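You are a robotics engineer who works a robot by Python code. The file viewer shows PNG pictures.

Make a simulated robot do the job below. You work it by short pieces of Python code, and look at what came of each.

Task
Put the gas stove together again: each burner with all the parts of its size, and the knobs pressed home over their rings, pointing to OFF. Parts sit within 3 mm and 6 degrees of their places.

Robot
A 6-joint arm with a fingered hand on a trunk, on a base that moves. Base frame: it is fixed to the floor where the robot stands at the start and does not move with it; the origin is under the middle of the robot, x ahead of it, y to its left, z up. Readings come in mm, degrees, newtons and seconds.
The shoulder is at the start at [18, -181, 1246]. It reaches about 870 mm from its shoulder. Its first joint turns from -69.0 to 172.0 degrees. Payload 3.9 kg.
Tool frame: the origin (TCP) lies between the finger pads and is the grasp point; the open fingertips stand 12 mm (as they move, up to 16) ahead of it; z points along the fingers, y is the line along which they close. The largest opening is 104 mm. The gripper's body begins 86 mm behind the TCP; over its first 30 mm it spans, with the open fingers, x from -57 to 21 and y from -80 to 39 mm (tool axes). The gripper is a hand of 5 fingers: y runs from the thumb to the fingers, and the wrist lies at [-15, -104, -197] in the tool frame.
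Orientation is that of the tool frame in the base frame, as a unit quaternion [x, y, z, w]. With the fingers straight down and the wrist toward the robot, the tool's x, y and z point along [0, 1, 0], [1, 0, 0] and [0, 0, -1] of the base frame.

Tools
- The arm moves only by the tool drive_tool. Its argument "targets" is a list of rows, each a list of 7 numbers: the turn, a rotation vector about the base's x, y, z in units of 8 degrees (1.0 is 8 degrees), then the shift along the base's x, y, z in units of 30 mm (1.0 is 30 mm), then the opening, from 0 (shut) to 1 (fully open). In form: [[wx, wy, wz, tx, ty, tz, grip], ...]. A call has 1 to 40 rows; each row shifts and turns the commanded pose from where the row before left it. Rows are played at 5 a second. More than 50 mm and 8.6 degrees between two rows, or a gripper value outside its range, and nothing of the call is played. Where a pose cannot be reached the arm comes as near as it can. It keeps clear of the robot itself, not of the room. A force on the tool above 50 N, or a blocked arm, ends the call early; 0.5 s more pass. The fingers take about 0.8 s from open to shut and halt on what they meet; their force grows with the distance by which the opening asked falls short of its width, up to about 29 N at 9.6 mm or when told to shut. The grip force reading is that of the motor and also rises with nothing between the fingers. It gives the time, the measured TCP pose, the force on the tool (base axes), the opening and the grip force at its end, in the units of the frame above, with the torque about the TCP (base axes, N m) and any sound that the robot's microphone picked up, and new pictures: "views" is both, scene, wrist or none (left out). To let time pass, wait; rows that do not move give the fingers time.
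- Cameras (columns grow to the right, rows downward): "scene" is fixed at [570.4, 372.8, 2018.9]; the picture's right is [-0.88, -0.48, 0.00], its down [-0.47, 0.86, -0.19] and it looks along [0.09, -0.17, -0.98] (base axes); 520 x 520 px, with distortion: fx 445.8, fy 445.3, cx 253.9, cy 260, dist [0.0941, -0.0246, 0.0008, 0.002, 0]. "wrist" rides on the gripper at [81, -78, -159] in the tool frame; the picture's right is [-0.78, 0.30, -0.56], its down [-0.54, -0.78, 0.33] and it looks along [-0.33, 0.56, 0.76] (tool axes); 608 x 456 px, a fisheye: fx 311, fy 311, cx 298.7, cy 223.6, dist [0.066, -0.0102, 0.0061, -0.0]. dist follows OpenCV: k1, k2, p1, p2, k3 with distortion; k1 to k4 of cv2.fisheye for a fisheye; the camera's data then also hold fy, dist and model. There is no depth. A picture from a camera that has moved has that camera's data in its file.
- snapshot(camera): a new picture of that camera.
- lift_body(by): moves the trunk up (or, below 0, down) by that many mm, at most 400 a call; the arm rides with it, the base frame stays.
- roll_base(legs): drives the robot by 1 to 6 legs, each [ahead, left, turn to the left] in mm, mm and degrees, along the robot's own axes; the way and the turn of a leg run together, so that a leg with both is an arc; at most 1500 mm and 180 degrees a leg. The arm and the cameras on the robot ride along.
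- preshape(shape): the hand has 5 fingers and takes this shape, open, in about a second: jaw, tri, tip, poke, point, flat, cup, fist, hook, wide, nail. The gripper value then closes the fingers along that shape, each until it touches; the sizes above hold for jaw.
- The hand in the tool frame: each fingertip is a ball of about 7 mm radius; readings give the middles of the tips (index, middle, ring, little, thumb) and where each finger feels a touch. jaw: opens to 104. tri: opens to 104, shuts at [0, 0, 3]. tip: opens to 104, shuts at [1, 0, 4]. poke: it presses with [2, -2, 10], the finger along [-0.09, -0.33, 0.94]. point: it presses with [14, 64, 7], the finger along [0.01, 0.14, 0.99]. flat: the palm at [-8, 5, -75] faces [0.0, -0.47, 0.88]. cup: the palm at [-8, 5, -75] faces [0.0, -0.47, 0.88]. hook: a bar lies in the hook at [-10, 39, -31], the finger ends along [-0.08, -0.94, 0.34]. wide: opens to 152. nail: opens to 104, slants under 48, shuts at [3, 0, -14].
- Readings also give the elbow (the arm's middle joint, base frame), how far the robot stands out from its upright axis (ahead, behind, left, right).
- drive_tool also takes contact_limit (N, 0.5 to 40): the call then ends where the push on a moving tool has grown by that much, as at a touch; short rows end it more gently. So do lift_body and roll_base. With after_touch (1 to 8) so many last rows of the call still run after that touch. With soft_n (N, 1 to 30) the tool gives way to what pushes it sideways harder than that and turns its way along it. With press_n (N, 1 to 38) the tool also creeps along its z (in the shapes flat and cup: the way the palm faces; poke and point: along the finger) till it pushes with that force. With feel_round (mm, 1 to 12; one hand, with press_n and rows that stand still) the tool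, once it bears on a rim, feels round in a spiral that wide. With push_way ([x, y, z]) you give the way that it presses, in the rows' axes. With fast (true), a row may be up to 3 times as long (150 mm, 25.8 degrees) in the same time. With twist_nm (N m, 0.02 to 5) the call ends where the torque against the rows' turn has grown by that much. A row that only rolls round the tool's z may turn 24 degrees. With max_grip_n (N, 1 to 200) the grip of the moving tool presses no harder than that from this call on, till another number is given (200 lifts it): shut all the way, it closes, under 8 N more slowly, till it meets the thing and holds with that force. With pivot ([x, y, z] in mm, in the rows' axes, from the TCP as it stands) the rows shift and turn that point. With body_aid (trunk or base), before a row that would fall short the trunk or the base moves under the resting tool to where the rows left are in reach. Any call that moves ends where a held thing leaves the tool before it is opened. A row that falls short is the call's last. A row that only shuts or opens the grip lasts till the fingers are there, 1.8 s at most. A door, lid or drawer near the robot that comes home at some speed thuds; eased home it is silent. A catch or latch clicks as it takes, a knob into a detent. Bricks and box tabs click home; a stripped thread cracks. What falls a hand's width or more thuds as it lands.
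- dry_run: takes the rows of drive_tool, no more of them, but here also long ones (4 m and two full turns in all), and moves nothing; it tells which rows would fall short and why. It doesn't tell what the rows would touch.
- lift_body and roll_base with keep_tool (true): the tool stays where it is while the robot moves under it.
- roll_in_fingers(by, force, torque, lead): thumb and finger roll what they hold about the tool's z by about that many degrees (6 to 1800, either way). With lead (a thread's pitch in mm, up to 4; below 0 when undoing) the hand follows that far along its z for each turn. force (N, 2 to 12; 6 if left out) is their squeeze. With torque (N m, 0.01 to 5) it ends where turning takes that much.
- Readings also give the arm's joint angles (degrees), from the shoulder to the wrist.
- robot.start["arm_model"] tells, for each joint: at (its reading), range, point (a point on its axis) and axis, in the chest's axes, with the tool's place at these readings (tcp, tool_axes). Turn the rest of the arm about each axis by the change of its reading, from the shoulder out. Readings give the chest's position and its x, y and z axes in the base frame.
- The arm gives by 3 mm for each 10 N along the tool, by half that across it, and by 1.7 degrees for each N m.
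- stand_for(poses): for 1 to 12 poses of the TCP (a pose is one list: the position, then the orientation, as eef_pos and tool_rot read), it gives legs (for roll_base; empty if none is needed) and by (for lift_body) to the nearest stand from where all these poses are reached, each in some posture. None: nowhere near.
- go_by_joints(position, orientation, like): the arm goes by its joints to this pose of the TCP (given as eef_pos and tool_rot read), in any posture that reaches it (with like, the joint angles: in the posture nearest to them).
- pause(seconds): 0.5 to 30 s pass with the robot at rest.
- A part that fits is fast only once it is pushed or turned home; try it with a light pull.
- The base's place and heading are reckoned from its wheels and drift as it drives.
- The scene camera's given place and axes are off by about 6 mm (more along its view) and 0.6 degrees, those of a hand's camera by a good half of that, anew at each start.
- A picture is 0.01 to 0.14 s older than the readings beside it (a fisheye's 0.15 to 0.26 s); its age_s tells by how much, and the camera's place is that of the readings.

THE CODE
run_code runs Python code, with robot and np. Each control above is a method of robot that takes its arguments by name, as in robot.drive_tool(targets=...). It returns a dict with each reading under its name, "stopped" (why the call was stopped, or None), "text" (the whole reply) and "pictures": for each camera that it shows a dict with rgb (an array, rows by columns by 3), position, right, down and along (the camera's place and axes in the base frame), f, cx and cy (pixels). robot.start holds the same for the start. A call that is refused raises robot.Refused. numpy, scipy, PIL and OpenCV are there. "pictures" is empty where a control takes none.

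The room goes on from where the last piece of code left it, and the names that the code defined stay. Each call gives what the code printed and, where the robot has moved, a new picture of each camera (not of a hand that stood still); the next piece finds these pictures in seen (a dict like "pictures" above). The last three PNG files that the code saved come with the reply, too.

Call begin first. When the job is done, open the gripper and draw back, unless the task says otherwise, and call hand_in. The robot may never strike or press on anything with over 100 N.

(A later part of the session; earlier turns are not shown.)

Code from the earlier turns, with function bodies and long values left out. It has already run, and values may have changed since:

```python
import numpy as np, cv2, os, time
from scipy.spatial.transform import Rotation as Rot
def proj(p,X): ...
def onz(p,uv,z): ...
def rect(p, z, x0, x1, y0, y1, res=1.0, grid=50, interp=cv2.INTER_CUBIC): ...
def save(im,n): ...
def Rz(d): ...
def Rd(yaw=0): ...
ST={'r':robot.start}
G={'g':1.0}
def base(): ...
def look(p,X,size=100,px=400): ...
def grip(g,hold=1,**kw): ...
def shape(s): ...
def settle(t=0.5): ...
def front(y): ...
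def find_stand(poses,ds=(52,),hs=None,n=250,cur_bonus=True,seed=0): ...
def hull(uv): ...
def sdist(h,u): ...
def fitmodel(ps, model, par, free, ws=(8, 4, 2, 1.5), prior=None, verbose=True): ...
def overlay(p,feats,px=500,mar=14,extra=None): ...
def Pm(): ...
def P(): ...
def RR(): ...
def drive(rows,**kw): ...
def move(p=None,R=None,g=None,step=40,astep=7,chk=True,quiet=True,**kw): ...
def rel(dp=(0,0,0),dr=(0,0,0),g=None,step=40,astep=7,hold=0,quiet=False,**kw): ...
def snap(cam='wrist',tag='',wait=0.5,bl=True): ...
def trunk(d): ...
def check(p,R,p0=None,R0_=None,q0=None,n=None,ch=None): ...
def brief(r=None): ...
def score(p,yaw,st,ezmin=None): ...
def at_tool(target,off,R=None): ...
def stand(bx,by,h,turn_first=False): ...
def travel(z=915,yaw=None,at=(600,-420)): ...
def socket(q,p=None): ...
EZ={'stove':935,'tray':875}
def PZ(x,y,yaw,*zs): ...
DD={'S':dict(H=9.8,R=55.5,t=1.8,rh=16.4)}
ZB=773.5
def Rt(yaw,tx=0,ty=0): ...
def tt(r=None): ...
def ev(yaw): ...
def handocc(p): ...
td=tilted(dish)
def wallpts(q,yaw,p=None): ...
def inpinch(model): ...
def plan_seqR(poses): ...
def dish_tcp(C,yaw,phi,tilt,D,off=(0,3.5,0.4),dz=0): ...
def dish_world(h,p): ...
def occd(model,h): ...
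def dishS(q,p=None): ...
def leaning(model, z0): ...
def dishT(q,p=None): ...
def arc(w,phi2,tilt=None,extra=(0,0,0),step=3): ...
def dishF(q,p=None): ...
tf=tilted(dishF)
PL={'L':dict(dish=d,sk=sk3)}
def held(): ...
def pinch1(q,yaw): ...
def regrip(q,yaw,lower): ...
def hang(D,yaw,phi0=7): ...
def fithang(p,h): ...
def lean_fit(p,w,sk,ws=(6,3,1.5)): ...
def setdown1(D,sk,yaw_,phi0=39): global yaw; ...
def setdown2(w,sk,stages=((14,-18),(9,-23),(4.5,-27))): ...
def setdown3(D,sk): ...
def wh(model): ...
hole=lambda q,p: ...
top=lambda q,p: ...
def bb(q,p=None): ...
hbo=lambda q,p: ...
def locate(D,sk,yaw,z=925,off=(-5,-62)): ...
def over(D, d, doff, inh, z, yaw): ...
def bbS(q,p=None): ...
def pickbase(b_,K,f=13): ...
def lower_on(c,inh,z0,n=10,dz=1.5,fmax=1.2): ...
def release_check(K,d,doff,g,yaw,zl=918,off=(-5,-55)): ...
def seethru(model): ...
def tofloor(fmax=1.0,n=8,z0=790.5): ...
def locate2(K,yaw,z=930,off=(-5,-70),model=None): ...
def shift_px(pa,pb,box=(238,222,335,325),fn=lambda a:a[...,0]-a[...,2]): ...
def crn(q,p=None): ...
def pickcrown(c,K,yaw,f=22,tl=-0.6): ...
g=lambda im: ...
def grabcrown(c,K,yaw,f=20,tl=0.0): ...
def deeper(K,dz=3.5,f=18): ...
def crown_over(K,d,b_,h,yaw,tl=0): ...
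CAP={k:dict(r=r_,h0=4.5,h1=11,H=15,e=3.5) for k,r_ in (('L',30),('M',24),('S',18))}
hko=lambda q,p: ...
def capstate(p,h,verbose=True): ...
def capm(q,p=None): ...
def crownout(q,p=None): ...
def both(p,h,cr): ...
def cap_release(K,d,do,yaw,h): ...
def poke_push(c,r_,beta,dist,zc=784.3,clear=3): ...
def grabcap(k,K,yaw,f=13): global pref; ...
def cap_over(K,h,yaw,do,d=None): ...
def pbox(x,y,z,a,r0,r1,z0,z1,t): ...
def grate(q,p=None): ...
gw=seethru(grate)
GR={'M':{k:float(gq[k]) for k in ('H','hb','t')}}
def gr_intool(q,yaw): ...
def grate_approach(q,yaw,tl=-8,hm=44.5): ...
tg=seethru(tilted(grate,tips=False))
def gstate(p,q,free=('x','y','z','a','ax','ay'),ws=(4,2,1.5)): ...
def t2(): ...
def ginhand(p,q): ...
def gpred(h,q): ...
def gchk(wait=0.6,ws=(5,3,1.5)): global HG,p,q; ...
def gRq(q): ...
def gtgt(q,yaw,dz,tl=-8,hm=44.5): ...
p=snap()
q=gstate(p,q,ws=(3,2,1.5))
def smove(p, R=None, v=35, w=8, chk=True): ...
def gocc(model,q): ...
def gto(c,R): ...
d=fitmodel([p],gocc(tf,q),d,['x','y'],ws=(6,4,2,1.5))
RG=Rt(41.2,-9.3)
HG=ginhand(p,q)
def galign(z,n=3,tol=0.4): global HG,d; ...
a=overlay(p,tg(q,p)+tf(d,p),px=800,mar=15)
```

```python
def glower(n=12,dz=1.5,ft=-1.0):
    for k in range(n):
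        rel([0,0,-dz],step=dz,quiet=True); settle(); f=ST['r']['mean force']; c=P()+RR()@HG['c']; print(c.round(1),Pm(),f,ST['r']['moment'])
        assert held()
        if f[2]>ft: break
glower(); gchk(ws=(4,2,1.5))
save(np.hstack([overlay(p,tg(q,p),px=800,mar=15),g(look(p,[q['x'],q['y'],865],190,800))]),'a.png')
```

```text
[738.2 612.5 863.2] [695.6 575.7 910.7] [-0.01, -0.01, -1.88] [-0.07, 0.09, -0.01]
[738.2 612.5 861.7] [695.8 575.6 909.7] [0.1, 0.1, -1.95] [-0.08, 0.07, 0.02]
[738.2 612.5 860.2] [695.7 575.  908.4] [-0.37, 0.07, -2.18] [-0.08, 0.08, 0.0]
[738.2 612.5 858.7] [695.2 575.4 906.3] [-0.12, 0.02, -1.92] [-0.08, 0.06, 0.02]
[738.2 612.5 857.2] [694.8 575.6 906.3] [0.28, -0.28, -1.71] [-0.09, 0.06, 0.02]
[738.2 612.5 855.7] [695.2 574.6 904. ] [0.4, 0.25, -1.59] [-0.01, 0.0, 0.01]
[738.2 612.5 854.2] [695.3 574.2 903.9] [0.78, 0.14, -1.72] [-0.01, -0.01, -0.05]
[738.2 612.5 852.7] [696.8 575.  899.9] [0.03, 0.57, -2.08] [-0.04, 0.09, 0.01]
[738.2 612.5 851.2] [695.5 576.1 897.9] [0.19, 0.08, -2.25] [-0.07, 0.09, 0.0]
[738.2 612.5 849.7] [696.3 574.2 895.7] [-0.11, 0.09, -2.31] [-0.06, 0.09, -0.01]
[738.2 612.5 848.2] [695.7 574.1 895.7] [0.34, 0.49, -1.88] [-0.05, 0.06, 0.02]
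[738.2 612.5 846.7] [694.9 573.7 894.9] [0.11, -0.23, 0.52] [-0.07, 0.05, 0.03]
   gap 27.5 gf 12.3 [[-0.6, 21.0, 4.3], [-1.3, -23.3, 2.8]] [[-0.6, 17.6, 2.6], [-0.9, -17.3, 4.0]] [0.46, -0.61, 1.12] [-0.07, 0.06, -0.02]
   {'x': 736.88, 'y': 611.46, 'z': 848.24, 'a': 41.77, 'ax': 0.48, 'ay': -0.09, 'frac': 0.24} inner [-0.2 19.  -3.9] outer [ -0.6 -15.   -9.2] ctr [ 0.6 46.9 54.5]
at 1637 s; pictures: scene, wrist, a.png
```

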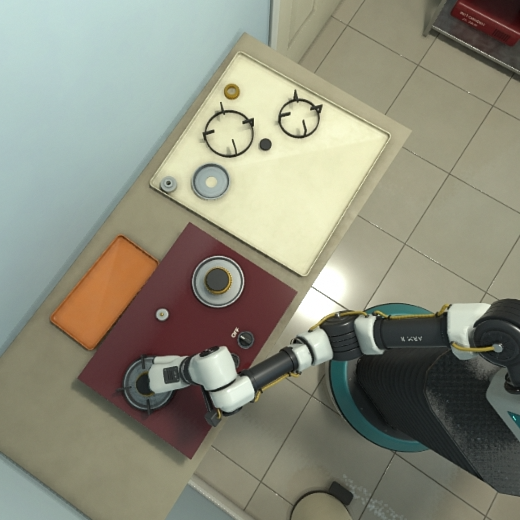

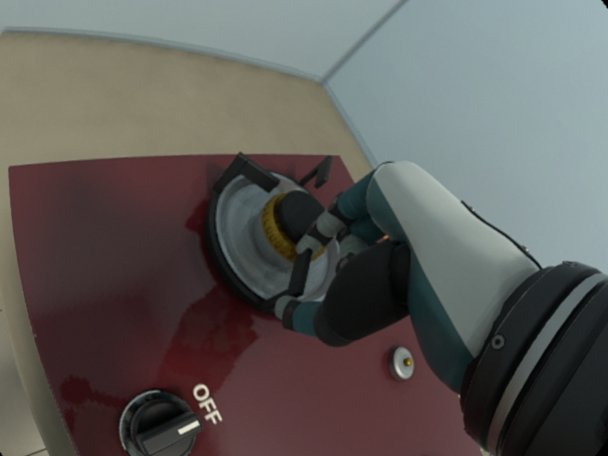

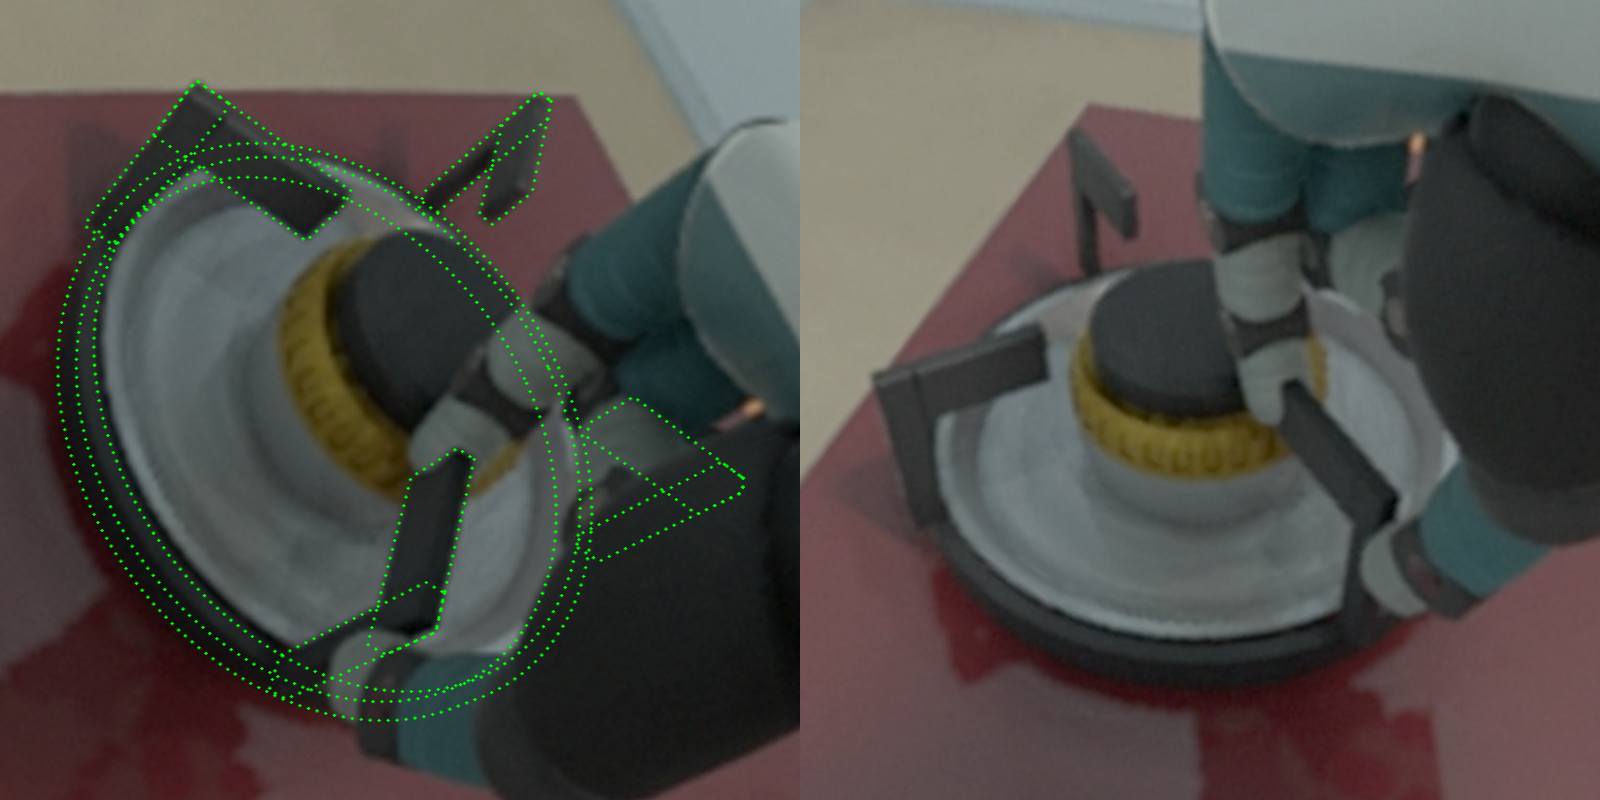

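```python
def grelease(L=34.5):
    rel([0,0,1.2],step=1.2,quiet=True)
    grip((L-1.5)/104,hold=3); settle(); t2()
    rel([0,0,4.5],g=(L+2.5)/104,step=2.3,quiet=True); settle(); t2()
    rel([0,0,12],step=4,quiet=True); rel([0,0,25],step=10,quiet=True)
grelease()
C=np.array([d['x'],d['y'],0]); move(C+[0,0,950]+Rz(45)@[-5,-60,0],Rd(45),step=15,astep=4); p=snap()
q=gstate(p,dict(q),ws=(4,2,1.5))
k=fitmodel([p],wh(capm),dict(CAP['M'],x=q['x'],y=q['y'],z=877.7),['x','y'],ws=(4,2,1.5))
d=fitmodel([p],gocc(tf,q),d,['x','y'],ws=(3,2,1.5))
save(np.hstack([overlay(p,tg(q,p)[3:]+capm(k)+tf(d,p),px=800,mar=15),g(look(p,[q['x'],q['y'],870],180,800))]),'a.png')
```

```text
t 1639.0 p [694.9, 573.5, 894.9] e [-0.3 -9.3 40.8] F [0.9, 0.1, 0.4] gap 34.4 gf 0.0  {'mean force': [0.15, 0.07, 0.4]}
   gap 34.4 gf 0.0 [[-0.1, 24.7, 4.3], [-0.7, -26.1, 2.9]] None [-0.4, -0.03, -0.12] [-0.01, 0.0, -0.01]
   gap 37.1 gf 0.1 [[0.0, 26.5, 3.7], [-0.2, -25.6, 2.8]] None [0.26, -0.35, 0.2] [0.01, 0.03, -0.01]
   {'x': 736.21, 'y': 610.13, 'z': 849.34, 'a': 41.86, 'ax': 0.19, 'ay': 0.04, 'frac': 0.25} inner [ 61.2 -34.2  46.7] outer [ 63.  -68.6  46.7] ctr [ 59.3   2.3 100.1]
{'x': 737.2, 'y': 610.88, 'frac': 0.92, 'rms': 0.28}
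{'x': 736.9, 'y': 610.68, 'frac': 0.84, 'rms': 0.12}
at 1646 s; pictures: scene, wrist, a.png
```

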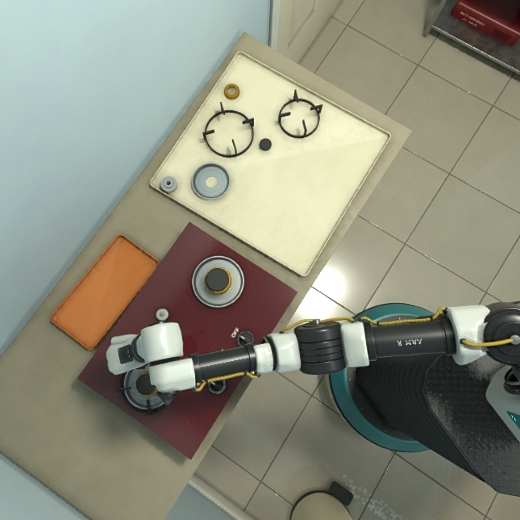

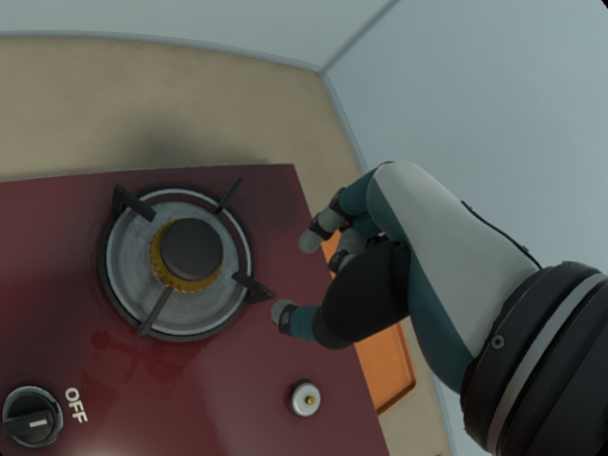

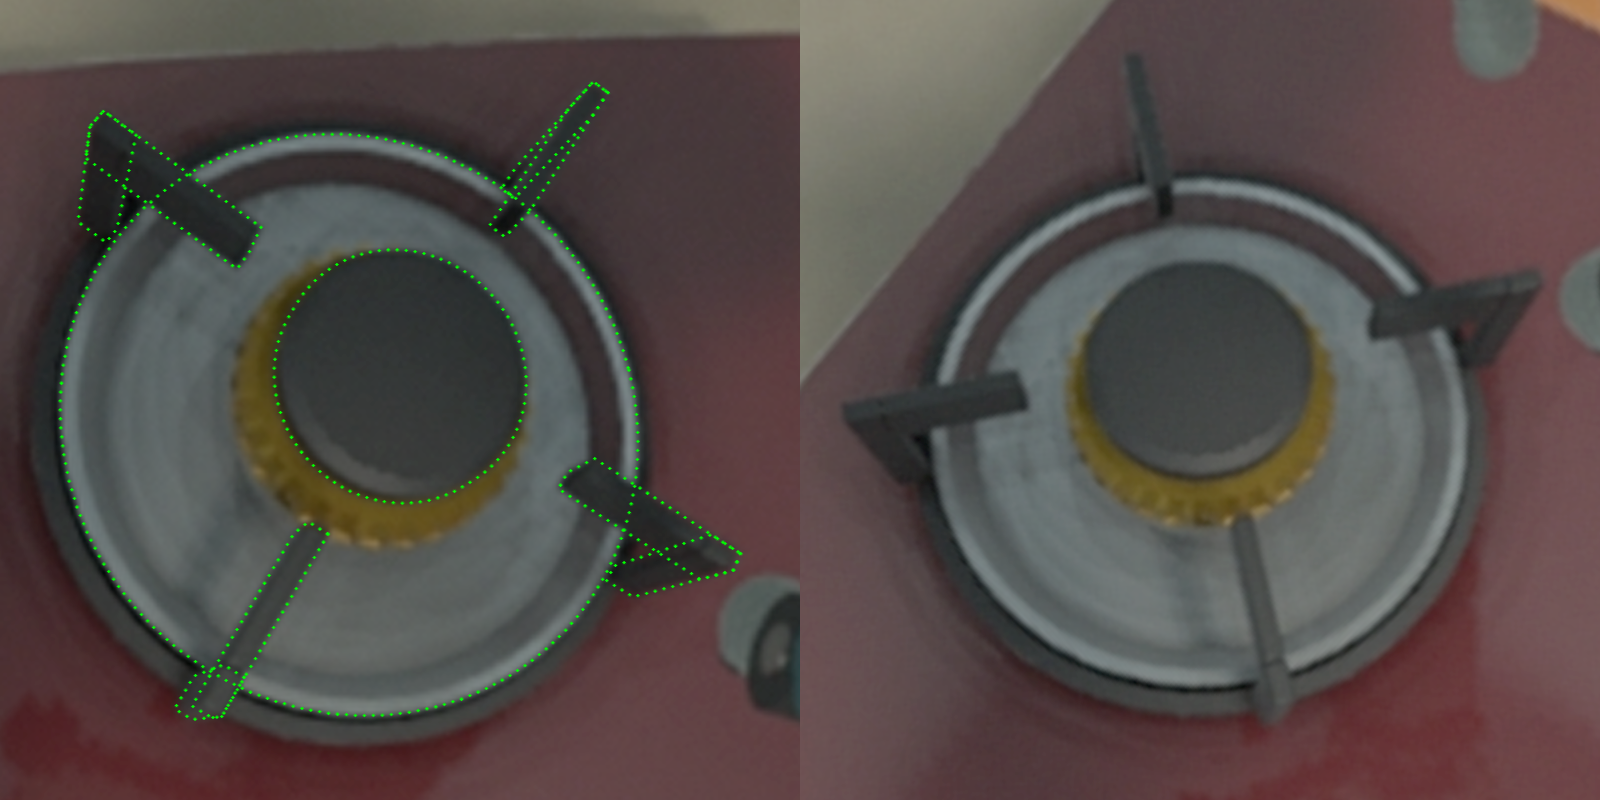

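```python
PL['M'].update(grate=dict(q),dish=dict(d),cap=dict(k))
c=onz(p,np.array([[305,400.]]),858)[0]; print(c)
skS=fitmodel([p],socket,dict(x=c[0],y=c[1],z=849,r=15.5,h=9,hj=4.5,rj=3.7),['x','y'],ws=(6,3,1.5))
save(overlay(p,socket(skS),px=500,mar=25),'a.png')
C=np.array([skS['x'],skS['y'],849.]); D=DD['S']
for yw in (10,20,30):
    poses=[dish_tcp(C,yw,39,-10,D,(0,-1.5,-4),dz=60),dish_tcp(C,yw,21,-14,D,(0,-1.5,-4)),dish_tcp(C,yw,3,-27,D,(0,-1.5,-4))]
    print(yw,[p_.round() for p_,R in poses])
    try: print(find_stand(poses,n=120))
    except Exception as e: print(e)
```

```text
[801.02 452.79 858.  ]
{'x': 803.36, 'y': 452.2, 'frac': 0.99, 'rms': 0.27}
10 [array([780., 448., 980.]), array([761., 445., 893.]), array([752., 443., 862.])]
(array([ 18., 254.,  46.,  52.]), 100)
20 [array([781., 444., 980.]), array([763., 437., 893.]), array([754., 434., 862.])]
(array([-10., 257.,  44.,  52.]), 100)
30 [array([783., 440., 980.]), array([766., 431., 893.]), array([758., 426., 862.])]
(array([ 58., 252.,  44.,  52.]), 100)
at 1646 s; pictures: a.png
```

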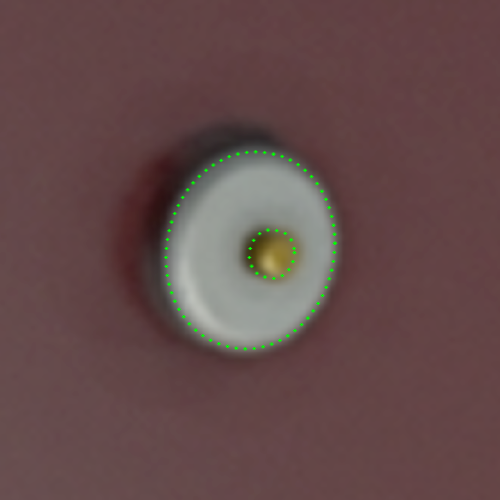

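```python
def frontposes(y,yw=-3):
    x=519.5+0.035*(y+90)+ (0 if y<-90 else 0.03*(y+90))
    return [(np.array([x+25,y,786.]),Rt(yw,-10)),(np.array([x-22,y,795.]),Rt(yw,-27)),(np.array([x+5,y,870.]),Rt(yw,-10)),(np.array([x+70,y,791.]),Rt(yw,0))]
def sposes(yw): return [dish_tcp(C,yw,39,-10,D,(0,-1.5,-4),dz=60),dish_tcp(C,yw,3,-27,D,(0,-1.5,-4))]
for st in ((-48,118,15,52),(-48,200,20,52),(-30,230,25,52),(0,240,25,52),(-40,260,25,52),(-30,200,30,52),(0,280,20,52)):
    print(st,[[round(score(p_,R,st)) for p_,R in frontposes(y)] for y in (-80,0,60)],[[round(score(p_,R,st)) for p_,R in sposes(yw)] for yw in (20,)])
print(EZ, front(100),front(-80),front(300))
```

```text
(-48, 118, 15, 52) [[-50, -50, 95, 100], [81, -50, 77, 92], [47, -50, 35, 64]] [[-50, -50]]
(-48, 200, 20, 52) [[-50, -50, -50, 100], [-50, -50, -50, 100], [-50, -50, 95, 100]] [[-50, -50]]
(-30, 230, 25, 52) [[-50, -50, -50, -50], [-50, -50, -50, -50], [-50, -50, -50, 100]] [[-50, -50]]
(0, 240, 25, 52) [[-50, -50, -50, -50], [-50, -50, -50, -50], [-50, -50, -50, -50]] [[44, 45]]
(-40, 260, 25, 52) [[-50, -50, -50, -50], [-50, -50, -50, -50], [-50, -50, -50, 100]] [[-50, -50]]
(-30, 200, 30, 52) [[-50, -50, -50, -50], [-50, -50, -50, -50], [-50, -50, -50, -50]] [[-50, -50]]
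(0, 280, 20, 52) [[-50, -50, -50, -50], [-50, -50, -50, -50], [-50, -50, -50, -50]] [[43, 38]]
{'stove': 935, 'tray': 875} 499.25 486.2 513.75
at 1646 s; pictures: none, as the robot has not moved
```

```python
poses=PZ(880,42,20,791,850)+PZ(680,-50,10,791,850)
st,sc=find_stand(poses,n=150); print(st,sc)
travel(960,at=(640,-400)); shape('tri'); grip(0.0,hold=1,max_grip_n=5)
stand(*st[:3]); print(P(),base())
```

```text
[154. 105.  11.  52.] 78
t 1649.9 p [637.3, 607.5, 959.6] e [-0.2 -0.1 59.1] F [-0.3, 0.0, -0.1] gap 102.3 gf 0.1  
t 1655.4 p [637.9, 608.0, 959.3] e [-0.2 -0.1 59.1] F [-1.1, -0.9, 0.4] gap 10.0 gf 0.1  {'mean force': [0.03, -0.04, -0.09]}
base [159.9  96.7  10.6] t 1659.9 p [865.4, -174.8, 959.3] e [-0.2  0.   5.4] F [-0.2, -0.2, -0.5] gap 0.0 gf 4.5  
[ 865.3 -174.8  959.5] [159.9  96.7  10.6]
at 1660 s; pictures: scene, wrist
```

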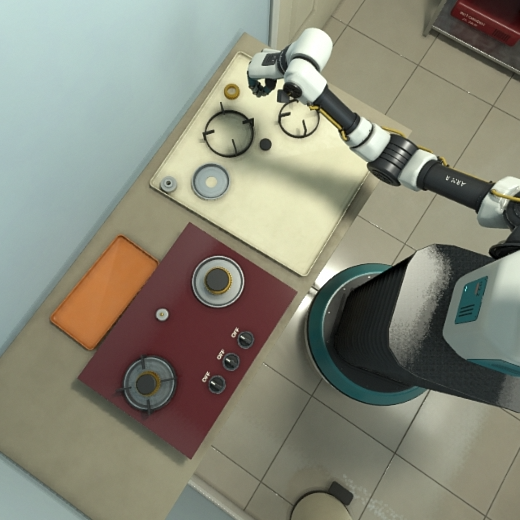

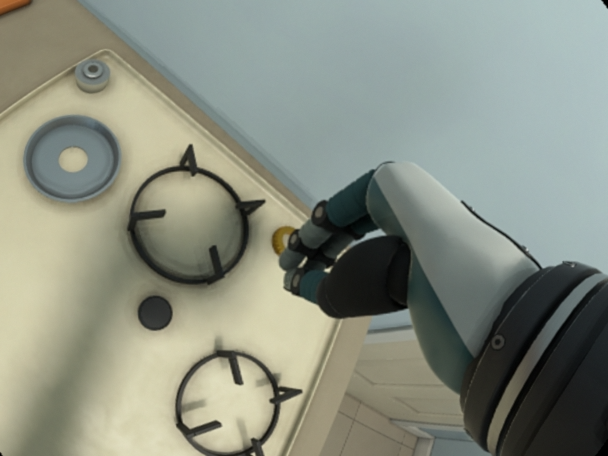

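```python
p=snap(); print(ZB)
c=onz(p,np.array([[72,158.]]),780)[0]; print(c)
q=fitmodel([p],td,dict(DD['S'],x=c[0],y=c[1],z=ZB,ax=0,ay=0),['x','y'],ws=(8,4,2,1.5))
gL=None
for nm,uv,K in (('gL',(190,225),'L'),('gS',(230,403),'S')):
    c=onz(p,np.array([uv],float),779)[0]; best=None
    for a0 in range(0,90,15):
        qq=fitmodel([p],gw,dict(GR[K],x=c[0],y=c[1],z=ZB,a=a0),['x','y','a'],ws=(8,4,2),verbose=False)
        if best is None or qq['frac']>best['frac']: best=qq
    globals()[nm]=best; print(nm,{k:round(float(best[k]),2) for k in('x','y','a','frac')})
a=overlay(p,td(q,p)+grate(gL)+grate(gS),px=900,mar=15)
move([q['x']-25,q['y']-25,900],15,step=25); move([q['x']-25,q['y']-12,850],15,step=20); p=snap()
q=fitmodel([p],td,q,['x','y'],ws=(6,3,1.5)); print(ST['r']['fingertips'])
save(np.hstack([a,overlay(p,td(q,p),px=900,mar=60)]),'a.png')
```

```text
773.5
[904.16  49.47 780.  ]
{'x': 905.81, 'y': 50.17, 'frac': 1.0, 'rms': 0.2}
gL {'x': 937.27, 'y': -105.37, 'a': 47.55, 'frac': 0.53}
gS {'x': 780.6, 'y': -252.98, 'a': 43.93, 'frac': 0.48}
{'x': 908.0, 'y': 49.14, 'frac': 0.74, 'rms': 0.31}
[[9.4, 5.8, 3.9], [-9.3, 4.2, 4.6], [-25.6, -6.1, -63.4], [-36.3, -6.7, -69.6], [0.0, -3.7, 2.4]]
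at 1665 s; pictures: scene, wrist, a.png
```

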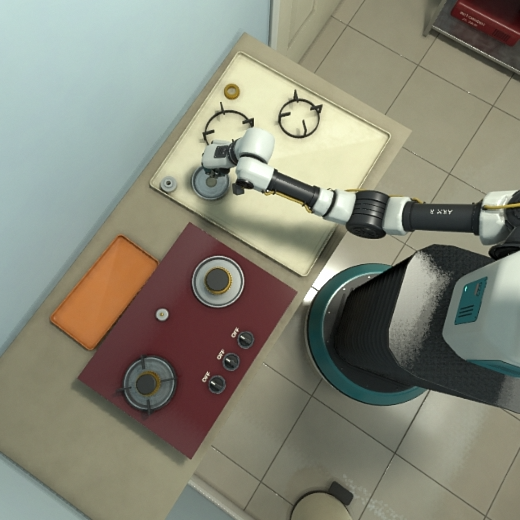

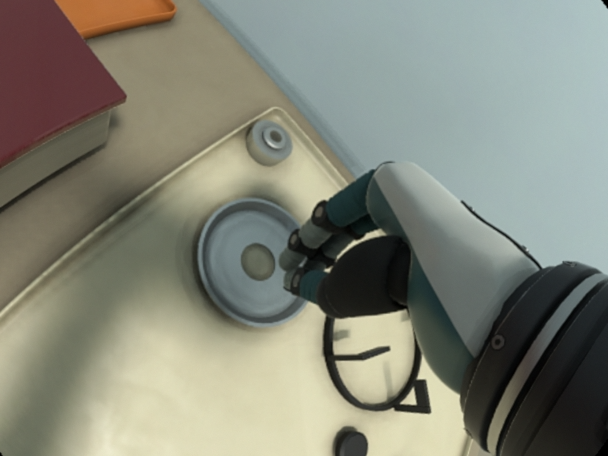

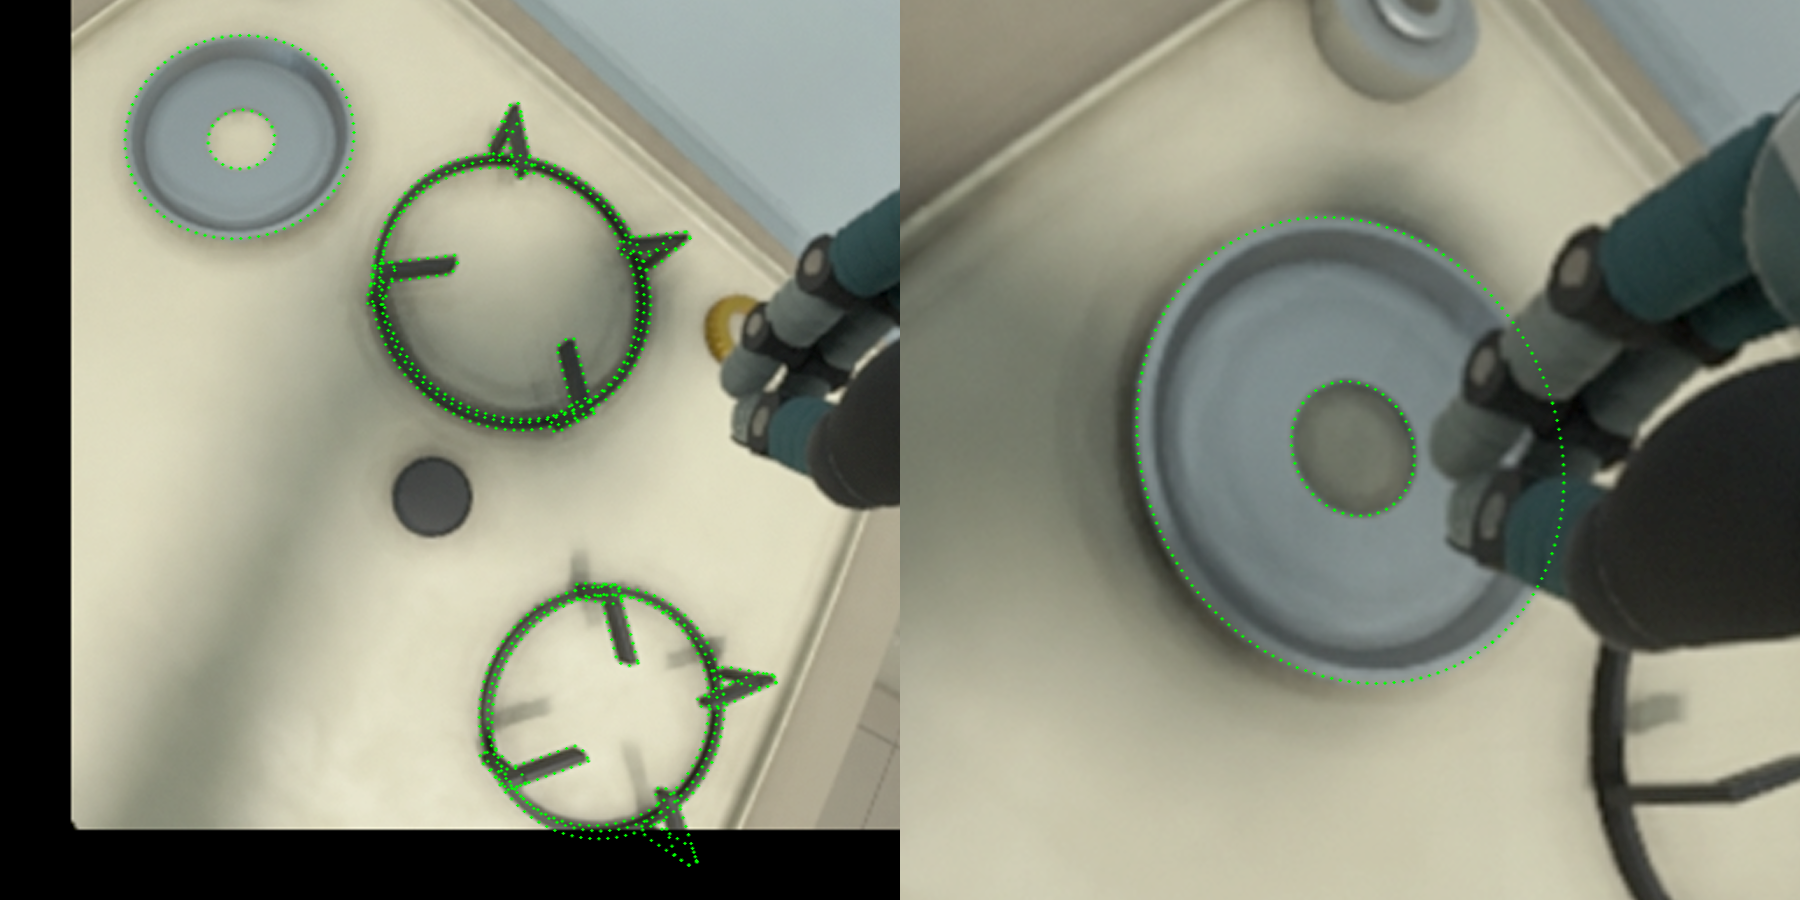

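```python
e=ev(15); c=np.array([q['x'],q['y'],0])
print(plan_seqR([(c-12*e+[0,0,790],Rd(15)),(np.array([780,10,790.]),Rd(15)),(np.array([670,-55,790.]),Rd(15))]))
move(c-12*e+[0,0,805],step=12); r=move(c-12*e+[0,0,790],step=3,contact_limit=3); settle(); tt(); assert not r['stopped']
r=move([790,14,790],step=10,contact_limit=6); p=snap(); tt(); brief()
q=fitmodel([p],td,dict(q,x=P()[0]+33,y=P()[1]+10),['x','y'],ws=(14,8,4,2,1.5))
save(overlay(p,td(q,p),px=800,mar=60),'a.png')
```

```text
[896.  46. 790.] True (20, 60, 124) [ 56.  -3.   0.  40.  -0. -54.  -3.]
[780.  10. 790.] True (20, 93, 53) [ 29.  -2.   0.  86.   0. -74.  -4.]
[670. -55. 790.] True (22, 109, 93) [  9.   7.   0. 114.   8. -82.  -1.]
True
  z 789.1 Fz -0.15 gap 0.0 gf 4.6 I(5.8,3.9|-) M(4.2,4.6|-) R(-6.1,-63.4|-) L(-6.7,-69.6|-) T(-3.7,2.4|-) 
  z 789.1 Fz 0.1 gap 0.0 gf 4.8 I(5.8,3.9|-) M(3.0,4.6|-) R(-6.1,-63.4|-) L(-6.7,-69.6|-) T(-3.2,2.3|-) 
t 1674.0 p [788.2, 12.4, 789.1] e [-0.3 -0.  15.1] F [-0.4, -0.7, -0.3] gap 0.0 gf 4.8  {'mean force': [0.19, 0.23, 0.1]}
{'x': 830.98, 'y': 26.78, 'frac': 0.49, 'rms': 0.27}
at 1674 s; pictures: scene, wrist, a.png
```

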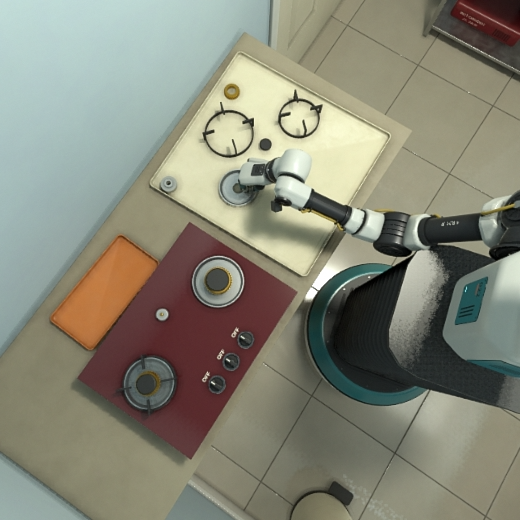

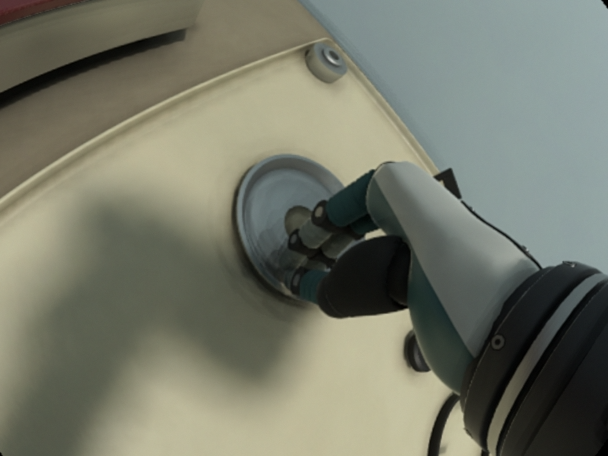

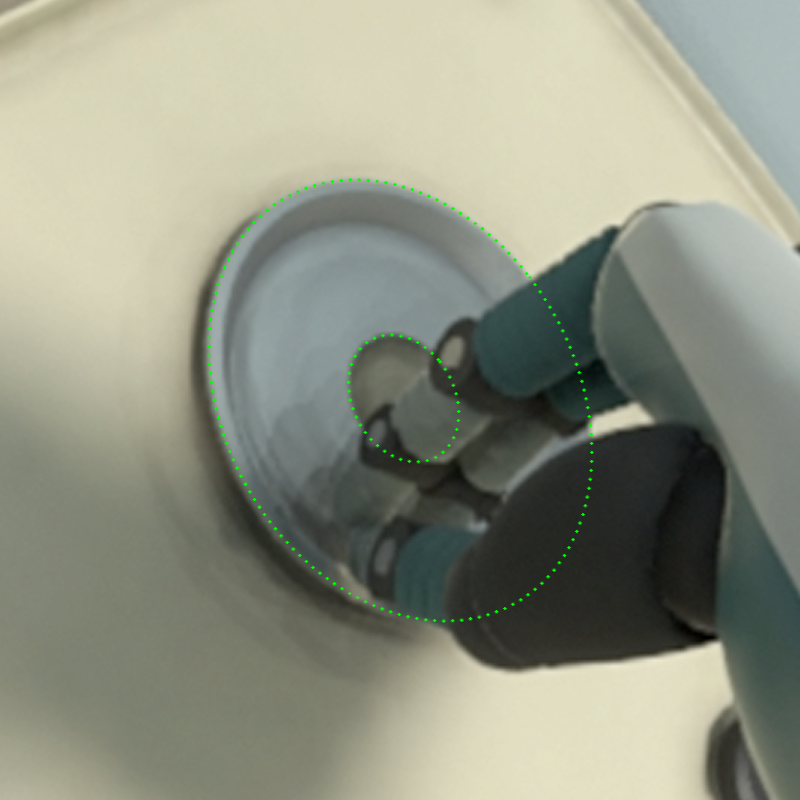

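```python
print(plan_seqR([(np.array([700,-50,790.]),Rd(15)),(np.array([650,-78,790.]),Rd(10)),(np.array([660,-75,870.]),Rd(10)),(np.array([760,-100,915.]),Rd(10))]))
r=move([700,-50,790],step=10,contact_limit=6); assert not r['stopped']
r=move([650,-78,790],10,step=10,contact_limit=6); assert not r['stopped']
rel([6,2,0],step=6,quiet=True); rel([2,0,20],step=8,quiet=True); move([670,-75,860],step=20); p=snap()
q=fitmodel([p],td,dict(q,x=688,y=-57),['x','y'],ws=(14,8,4,2,1.5))
move([760,-100,915],step=25)
stand(-48,118,15); print(P())
```

```text
[700. -50. 790.] True (23, 120, 88) [ 14.   6.   0. 107.   8. -81.  -2.]
[650. -78. 790.] True (26, 100, 136) [  4.  10.   0. 118.   8. -81.   5.]
[660. -75. 870.] True (19, 80, 110) [ 13.  11.   0. 124.  10. -96.   7.]
[ 760. -100.  915.] True (19, 88, 51) [ 32.  16.   0. 105.  16. -95.   5.]
True
{'x': 687.66, 'y': -57.96, 'frac': 0.78, 'rms': 0.37}
base [-53.1 120.2  14.9] t 1689.5 p [565.5, -34.6, 914.5] e [ 0.3 -0.  14. ] F [-0.2, 0.3, 1.0] gap 0.0 gf 5.2  
[565.5 -34.7 914.3]
at 1690 s; pictures: scene, wrist
```

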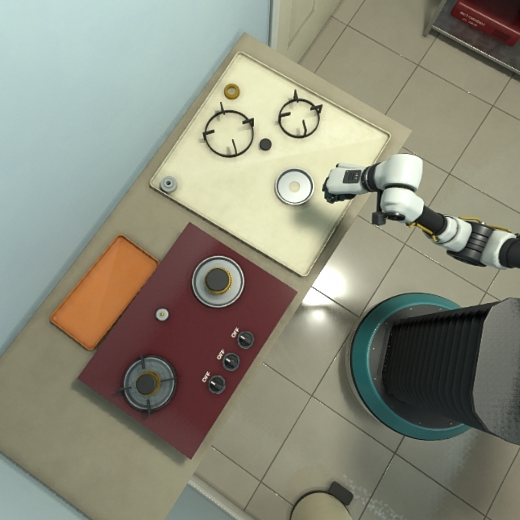

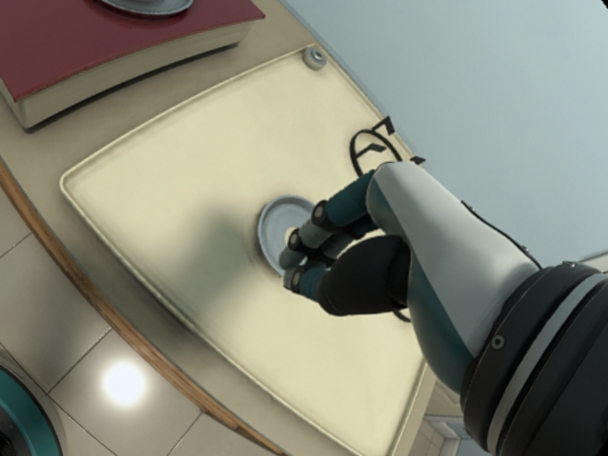

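```python
move([660,-105,860],5,step=25); p=snap()
q=fitmodel([p],td,q,['x','y'],ws=(14,8,4,2,1.5)); assert q['frac']>0.5
c=np.array([q['x'],q['y'],0]); tgt=np.array([612,-82,0.]); u=(tgt-c)/np.linalg.norm(tgt-c)
move(c+15*u+[0,0,805],10,step=15); r=move(c+15*u+[0,0,790],step=3,contact_limit=3); assert not r['stopped']
r=move(tgt+43*u+[0,0,790],step=10,contact_limit=6); assert not r['stopped']
rel(-6*u,step=6,quiet=True); rel([2,0,20],step=8,quiet=True); move([585,-115,850],-3,step=20); p=snap()
q=fitmodel([p],td,dict(q,x=tgt[0],y=tgt[1]),['x','y'],ws=(14,8,4,2,1.5))
save(rect(p,785,470,700,-200,40,res=0.28,grid=10),'a.png')
```

```text
{'x': 686.91, 'y': -59.15, 'frac': 0.95, 'rms': 0.24}
{'x': 611.87, 'y': -77.86, 'frac': 0.86, 'rms': 0.31}
at 1704 s; pictures: scene, wrist, a.png
```

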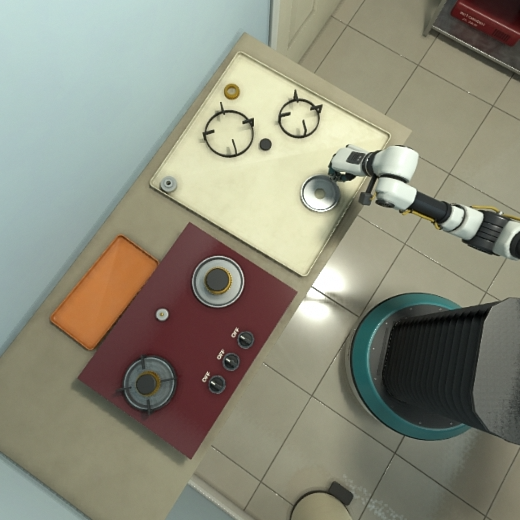

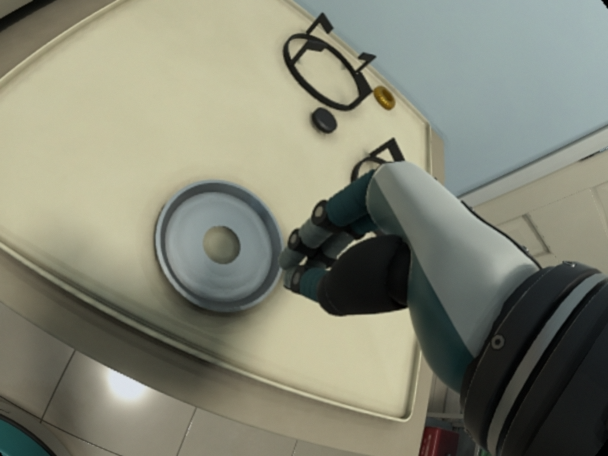

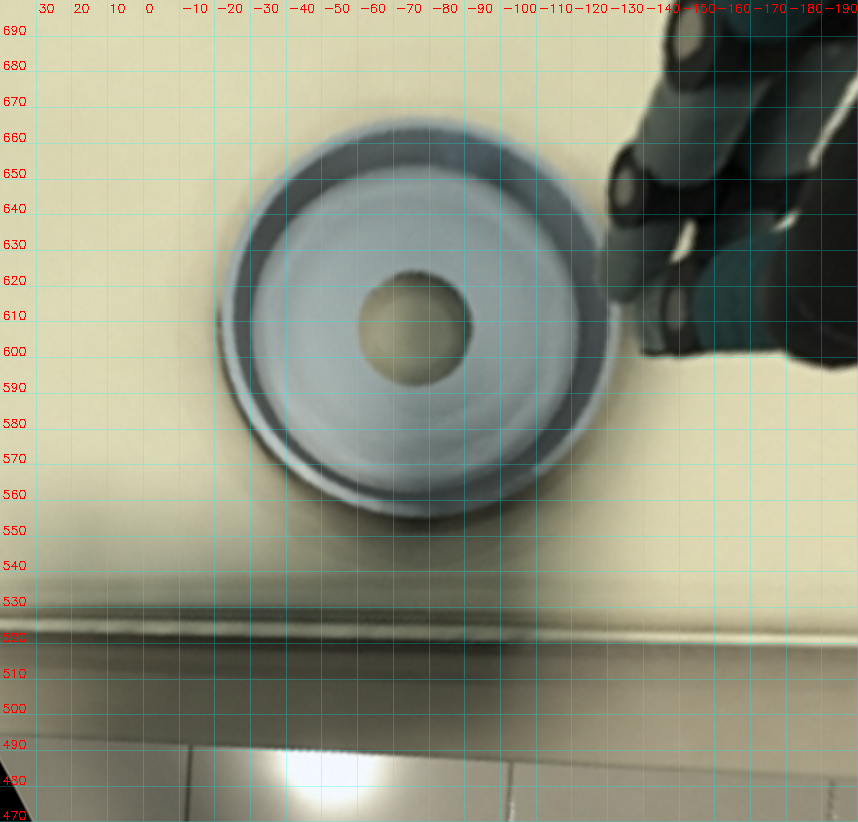

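```python
yaw=-2
move([q['x']-54,q['y']+2,815],Rt(yaw,-10),g=0.13,step=15,astep=4,max_grip_n=12); p=snap()
q=fitmodel([p],td,q,['x','y'],ws=(5,3,1.5))
q=pinch1(q,yaw); print(P())
```

```text
{'x': 612.85, 'y': -77.81, 'frac': 0.52, 'rms': 0.28}
  z 794.8 Fz -0.13 gap 13.5 gf 0.1 I(13.7,4.4|-) M(13.9,3.7|-) R(-7.1,-54.7|-) L(-8.1,-62.4|-) T(-14.8,3.1|-) 
  z 791.1 Fz -0.31 gap 13.5 gf 0.0 I(13.7,4.4|-) M(13.9,3.7|-) R(-7.1,-54.7|-) L(-8.1,-62.4|-) T(-14.8,3.1|-) 
t 1709.5 p [557.2, -77.2, 791.1] e [-0.2 -9.9 -2. ] F [0.0, 0.4, 0.0] gap 7.4 gf 0.1  {'mean force': [0.01, 0.06, 0.04]}
  z 791.1 Fz 0.04 gap 7.4 gf 0.1 I(10.4,3.7|-) M(10.1,4.7|-) R(-7.1,-54.7|-) L(-9.4,-62.2|-) T(-11.5,2.9|-) 
  z 789.4 Fz -0.11 gap 7.5 gf 0.0 I(10.4,3.7|-) M(10.1,4.7|-) R(-7.1,-54.7|-) L(-9.4,-62.2|-) T(-11.5,2.9|-) 
  z 788.7 Fz 1.52 gap 7.5 gf 0.0 I(10.4,3.7|-) M(10.1,4.7|-) R(-7.1,-54.7|-) L(-9.4,-62.2|-) T(-11.5,2.9|-13.7,11.9) 
  z 789.2 Fz 3.93 gap 5.5 gf 0.0 I(10.4,3.7|-) M(10.1,4.7|-) R(-7.1,-54.7|-) L(-9.4,-62.2|-) T(-10.1,2.5|-14.2,11.6) 
t 1713.9 p [559.8, -75.3, 787.3] e [ -0.1 -10.1  -2. ] F [0.7, 0.1, 1.8] gap 1.0 gf 7.8  {'mean force': [-0.27, 0.21, 3.17], 'touch': [[8.8, 1.9, 6.3], [-10.6, 5.1, 9.8], None, None, [-0.4, -2.5, 4.6]]}
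  z 787.3 Fz 2.7 gap 1.0 gf 7.8 I(5.6,4.3|1.4,5.5) M(6.3,4.5|5.0,9.0) R(-5.5,-64.7|-) L(-6.8,-70.5|-) T(-8.2,3.0|-1.9,3.3) 
  z 792.7 Fz 0.06 gap 0.5 gf 7.4 I(5.6,4.3|2.0,6.2) M(6.3,4.5|3.4,8.1) R(-5.2,-64.5|-) L(-4.9,-71.2|-) T(-8.2,3.0|-2.1,3.7) 
  z 808.0 Fz -0.59 gap 0.5 gf 7.9 I(7.2,4.2|0.7,5.3) M(6.3,4.5|2.7,4.9) R(-5.2,-64.5|-) L(-4.9,-71.2|-) T(-7.5,2.1|-2.4,4.0) 
{'x': 614.95, 'y': -79.93, 'z': 781.9, 'ax': -0.5, 'ay': 10.85, 'frac': 0.47, 'rms': 0.19}
{'top': array([-1.7,  1. ,  5.2]), 'foot': array([-1.9,  3.8, 17.5]), 'corner': array([-1.9,  5.5, 15.9]), 'ctr': array([-1.9, 49.9, 34.9])}
[559.88 -76.02 807.71]
at 1719 s; pictures: scene, wrist, a.png
```

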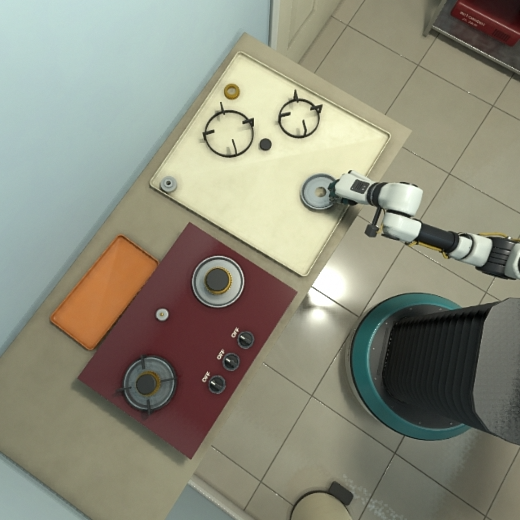

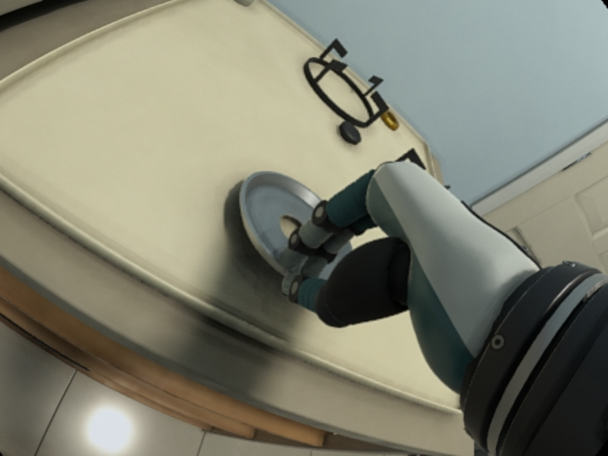

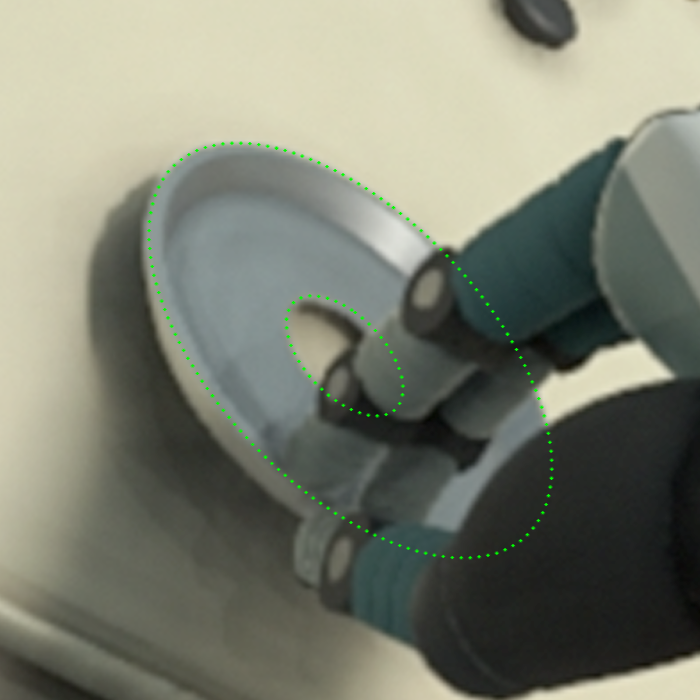

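```python
rel(-63*ev(yaw),step=5,quiet=True); p=snap(); tt(); assert held()
q=fitmodel([p],td,dict(q,x=q['x']-63,y=q['y']+2.2),['x','y','z','ax','ay'],ws=(4,2,1.5)); print(wallpts(q,yaw))
for k in range(4):
    rel([0,0,-1.2],step=1.2,quiet=True); settle(); tt()
    if ST['r']['mean force'][2]>0.3: break
p=snap(); q=fitmodel([p],td,q,['x','y','z','ax','ay'],ws=(4,2,1.5)); print(wallpts(q,yaw))
save(overlay(p,td(q,p),px=700,mar=50),'a.png')
```

```text
z 807.7 Fz -0.23 gap 0.4 gf 8.2 I(5.8,3.8|1.2,5.0) M(6.3,4.5|2.4,5.3) R(-3.2,-65.4|-) L(-6.3,-71.1|-) T(-7.0,3.3|-2.3,4.6) 
{'x': 552.44, 'y': -76.81, 'z': 782.12, 'ax': 0.54, 'ay': 10.18, 'frac': 0.48, 'rms': 0.24}
{'top': array([-1.2,  0.6,  5.5]), 'foot': array([-1.2,  3.5, 17.7]), 'corner': array([-1.2,  5.2, 16.1]), 'ctr': array([-1.1, 49.8, 34.7])}
  z 806.3 Fz -0.39 gap 0.4 gf 8.1 I(5.8,3.8|1.1,5.7) M(6.3,4.5|2.0,5.0) R(-3.2,-65.4|-) L(-6.3,-71.1|-) T(-7.0,3.3|-1.2,5.1) 
  z 805.1 Fz -0.31 gap 0.4 gf 7.8 I(5.8,3.8|1.2,5.0) M(6.3,4.5|1.7,5.2) R(-3.2,-65.4|-) L(-6.3,-71.1|-) T(-7.0,3.3|-2.1,5.7) 
  z 804.9 Fz 1.19 gap 0.4 gf 8.1 I(5.8,3.8|0.8,5.0) M(6.3,4.5|2.1,5.1) R(-3.2,-65.4|-) L(-6.3,-71.1|-) T(-7.0,3.3|-1.8,5.3) 
{'x': 553.23, 'y': -76.88, 'z': 780.04, 'ax': 0.39, 'ay': 8.57, 'frac': 0.48, 'rms': 0.23}
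{'top': array([-1.3,  0.7,  5.8]), 'foot': array([-1.3,  4. , 18. ]), 'corner': array([-1.3,  5.6, 16.3]), 'ctr': array([-1.2, 50.7, 33.6])}
at 1727 s; pictures: scene, wrist, a.png
```

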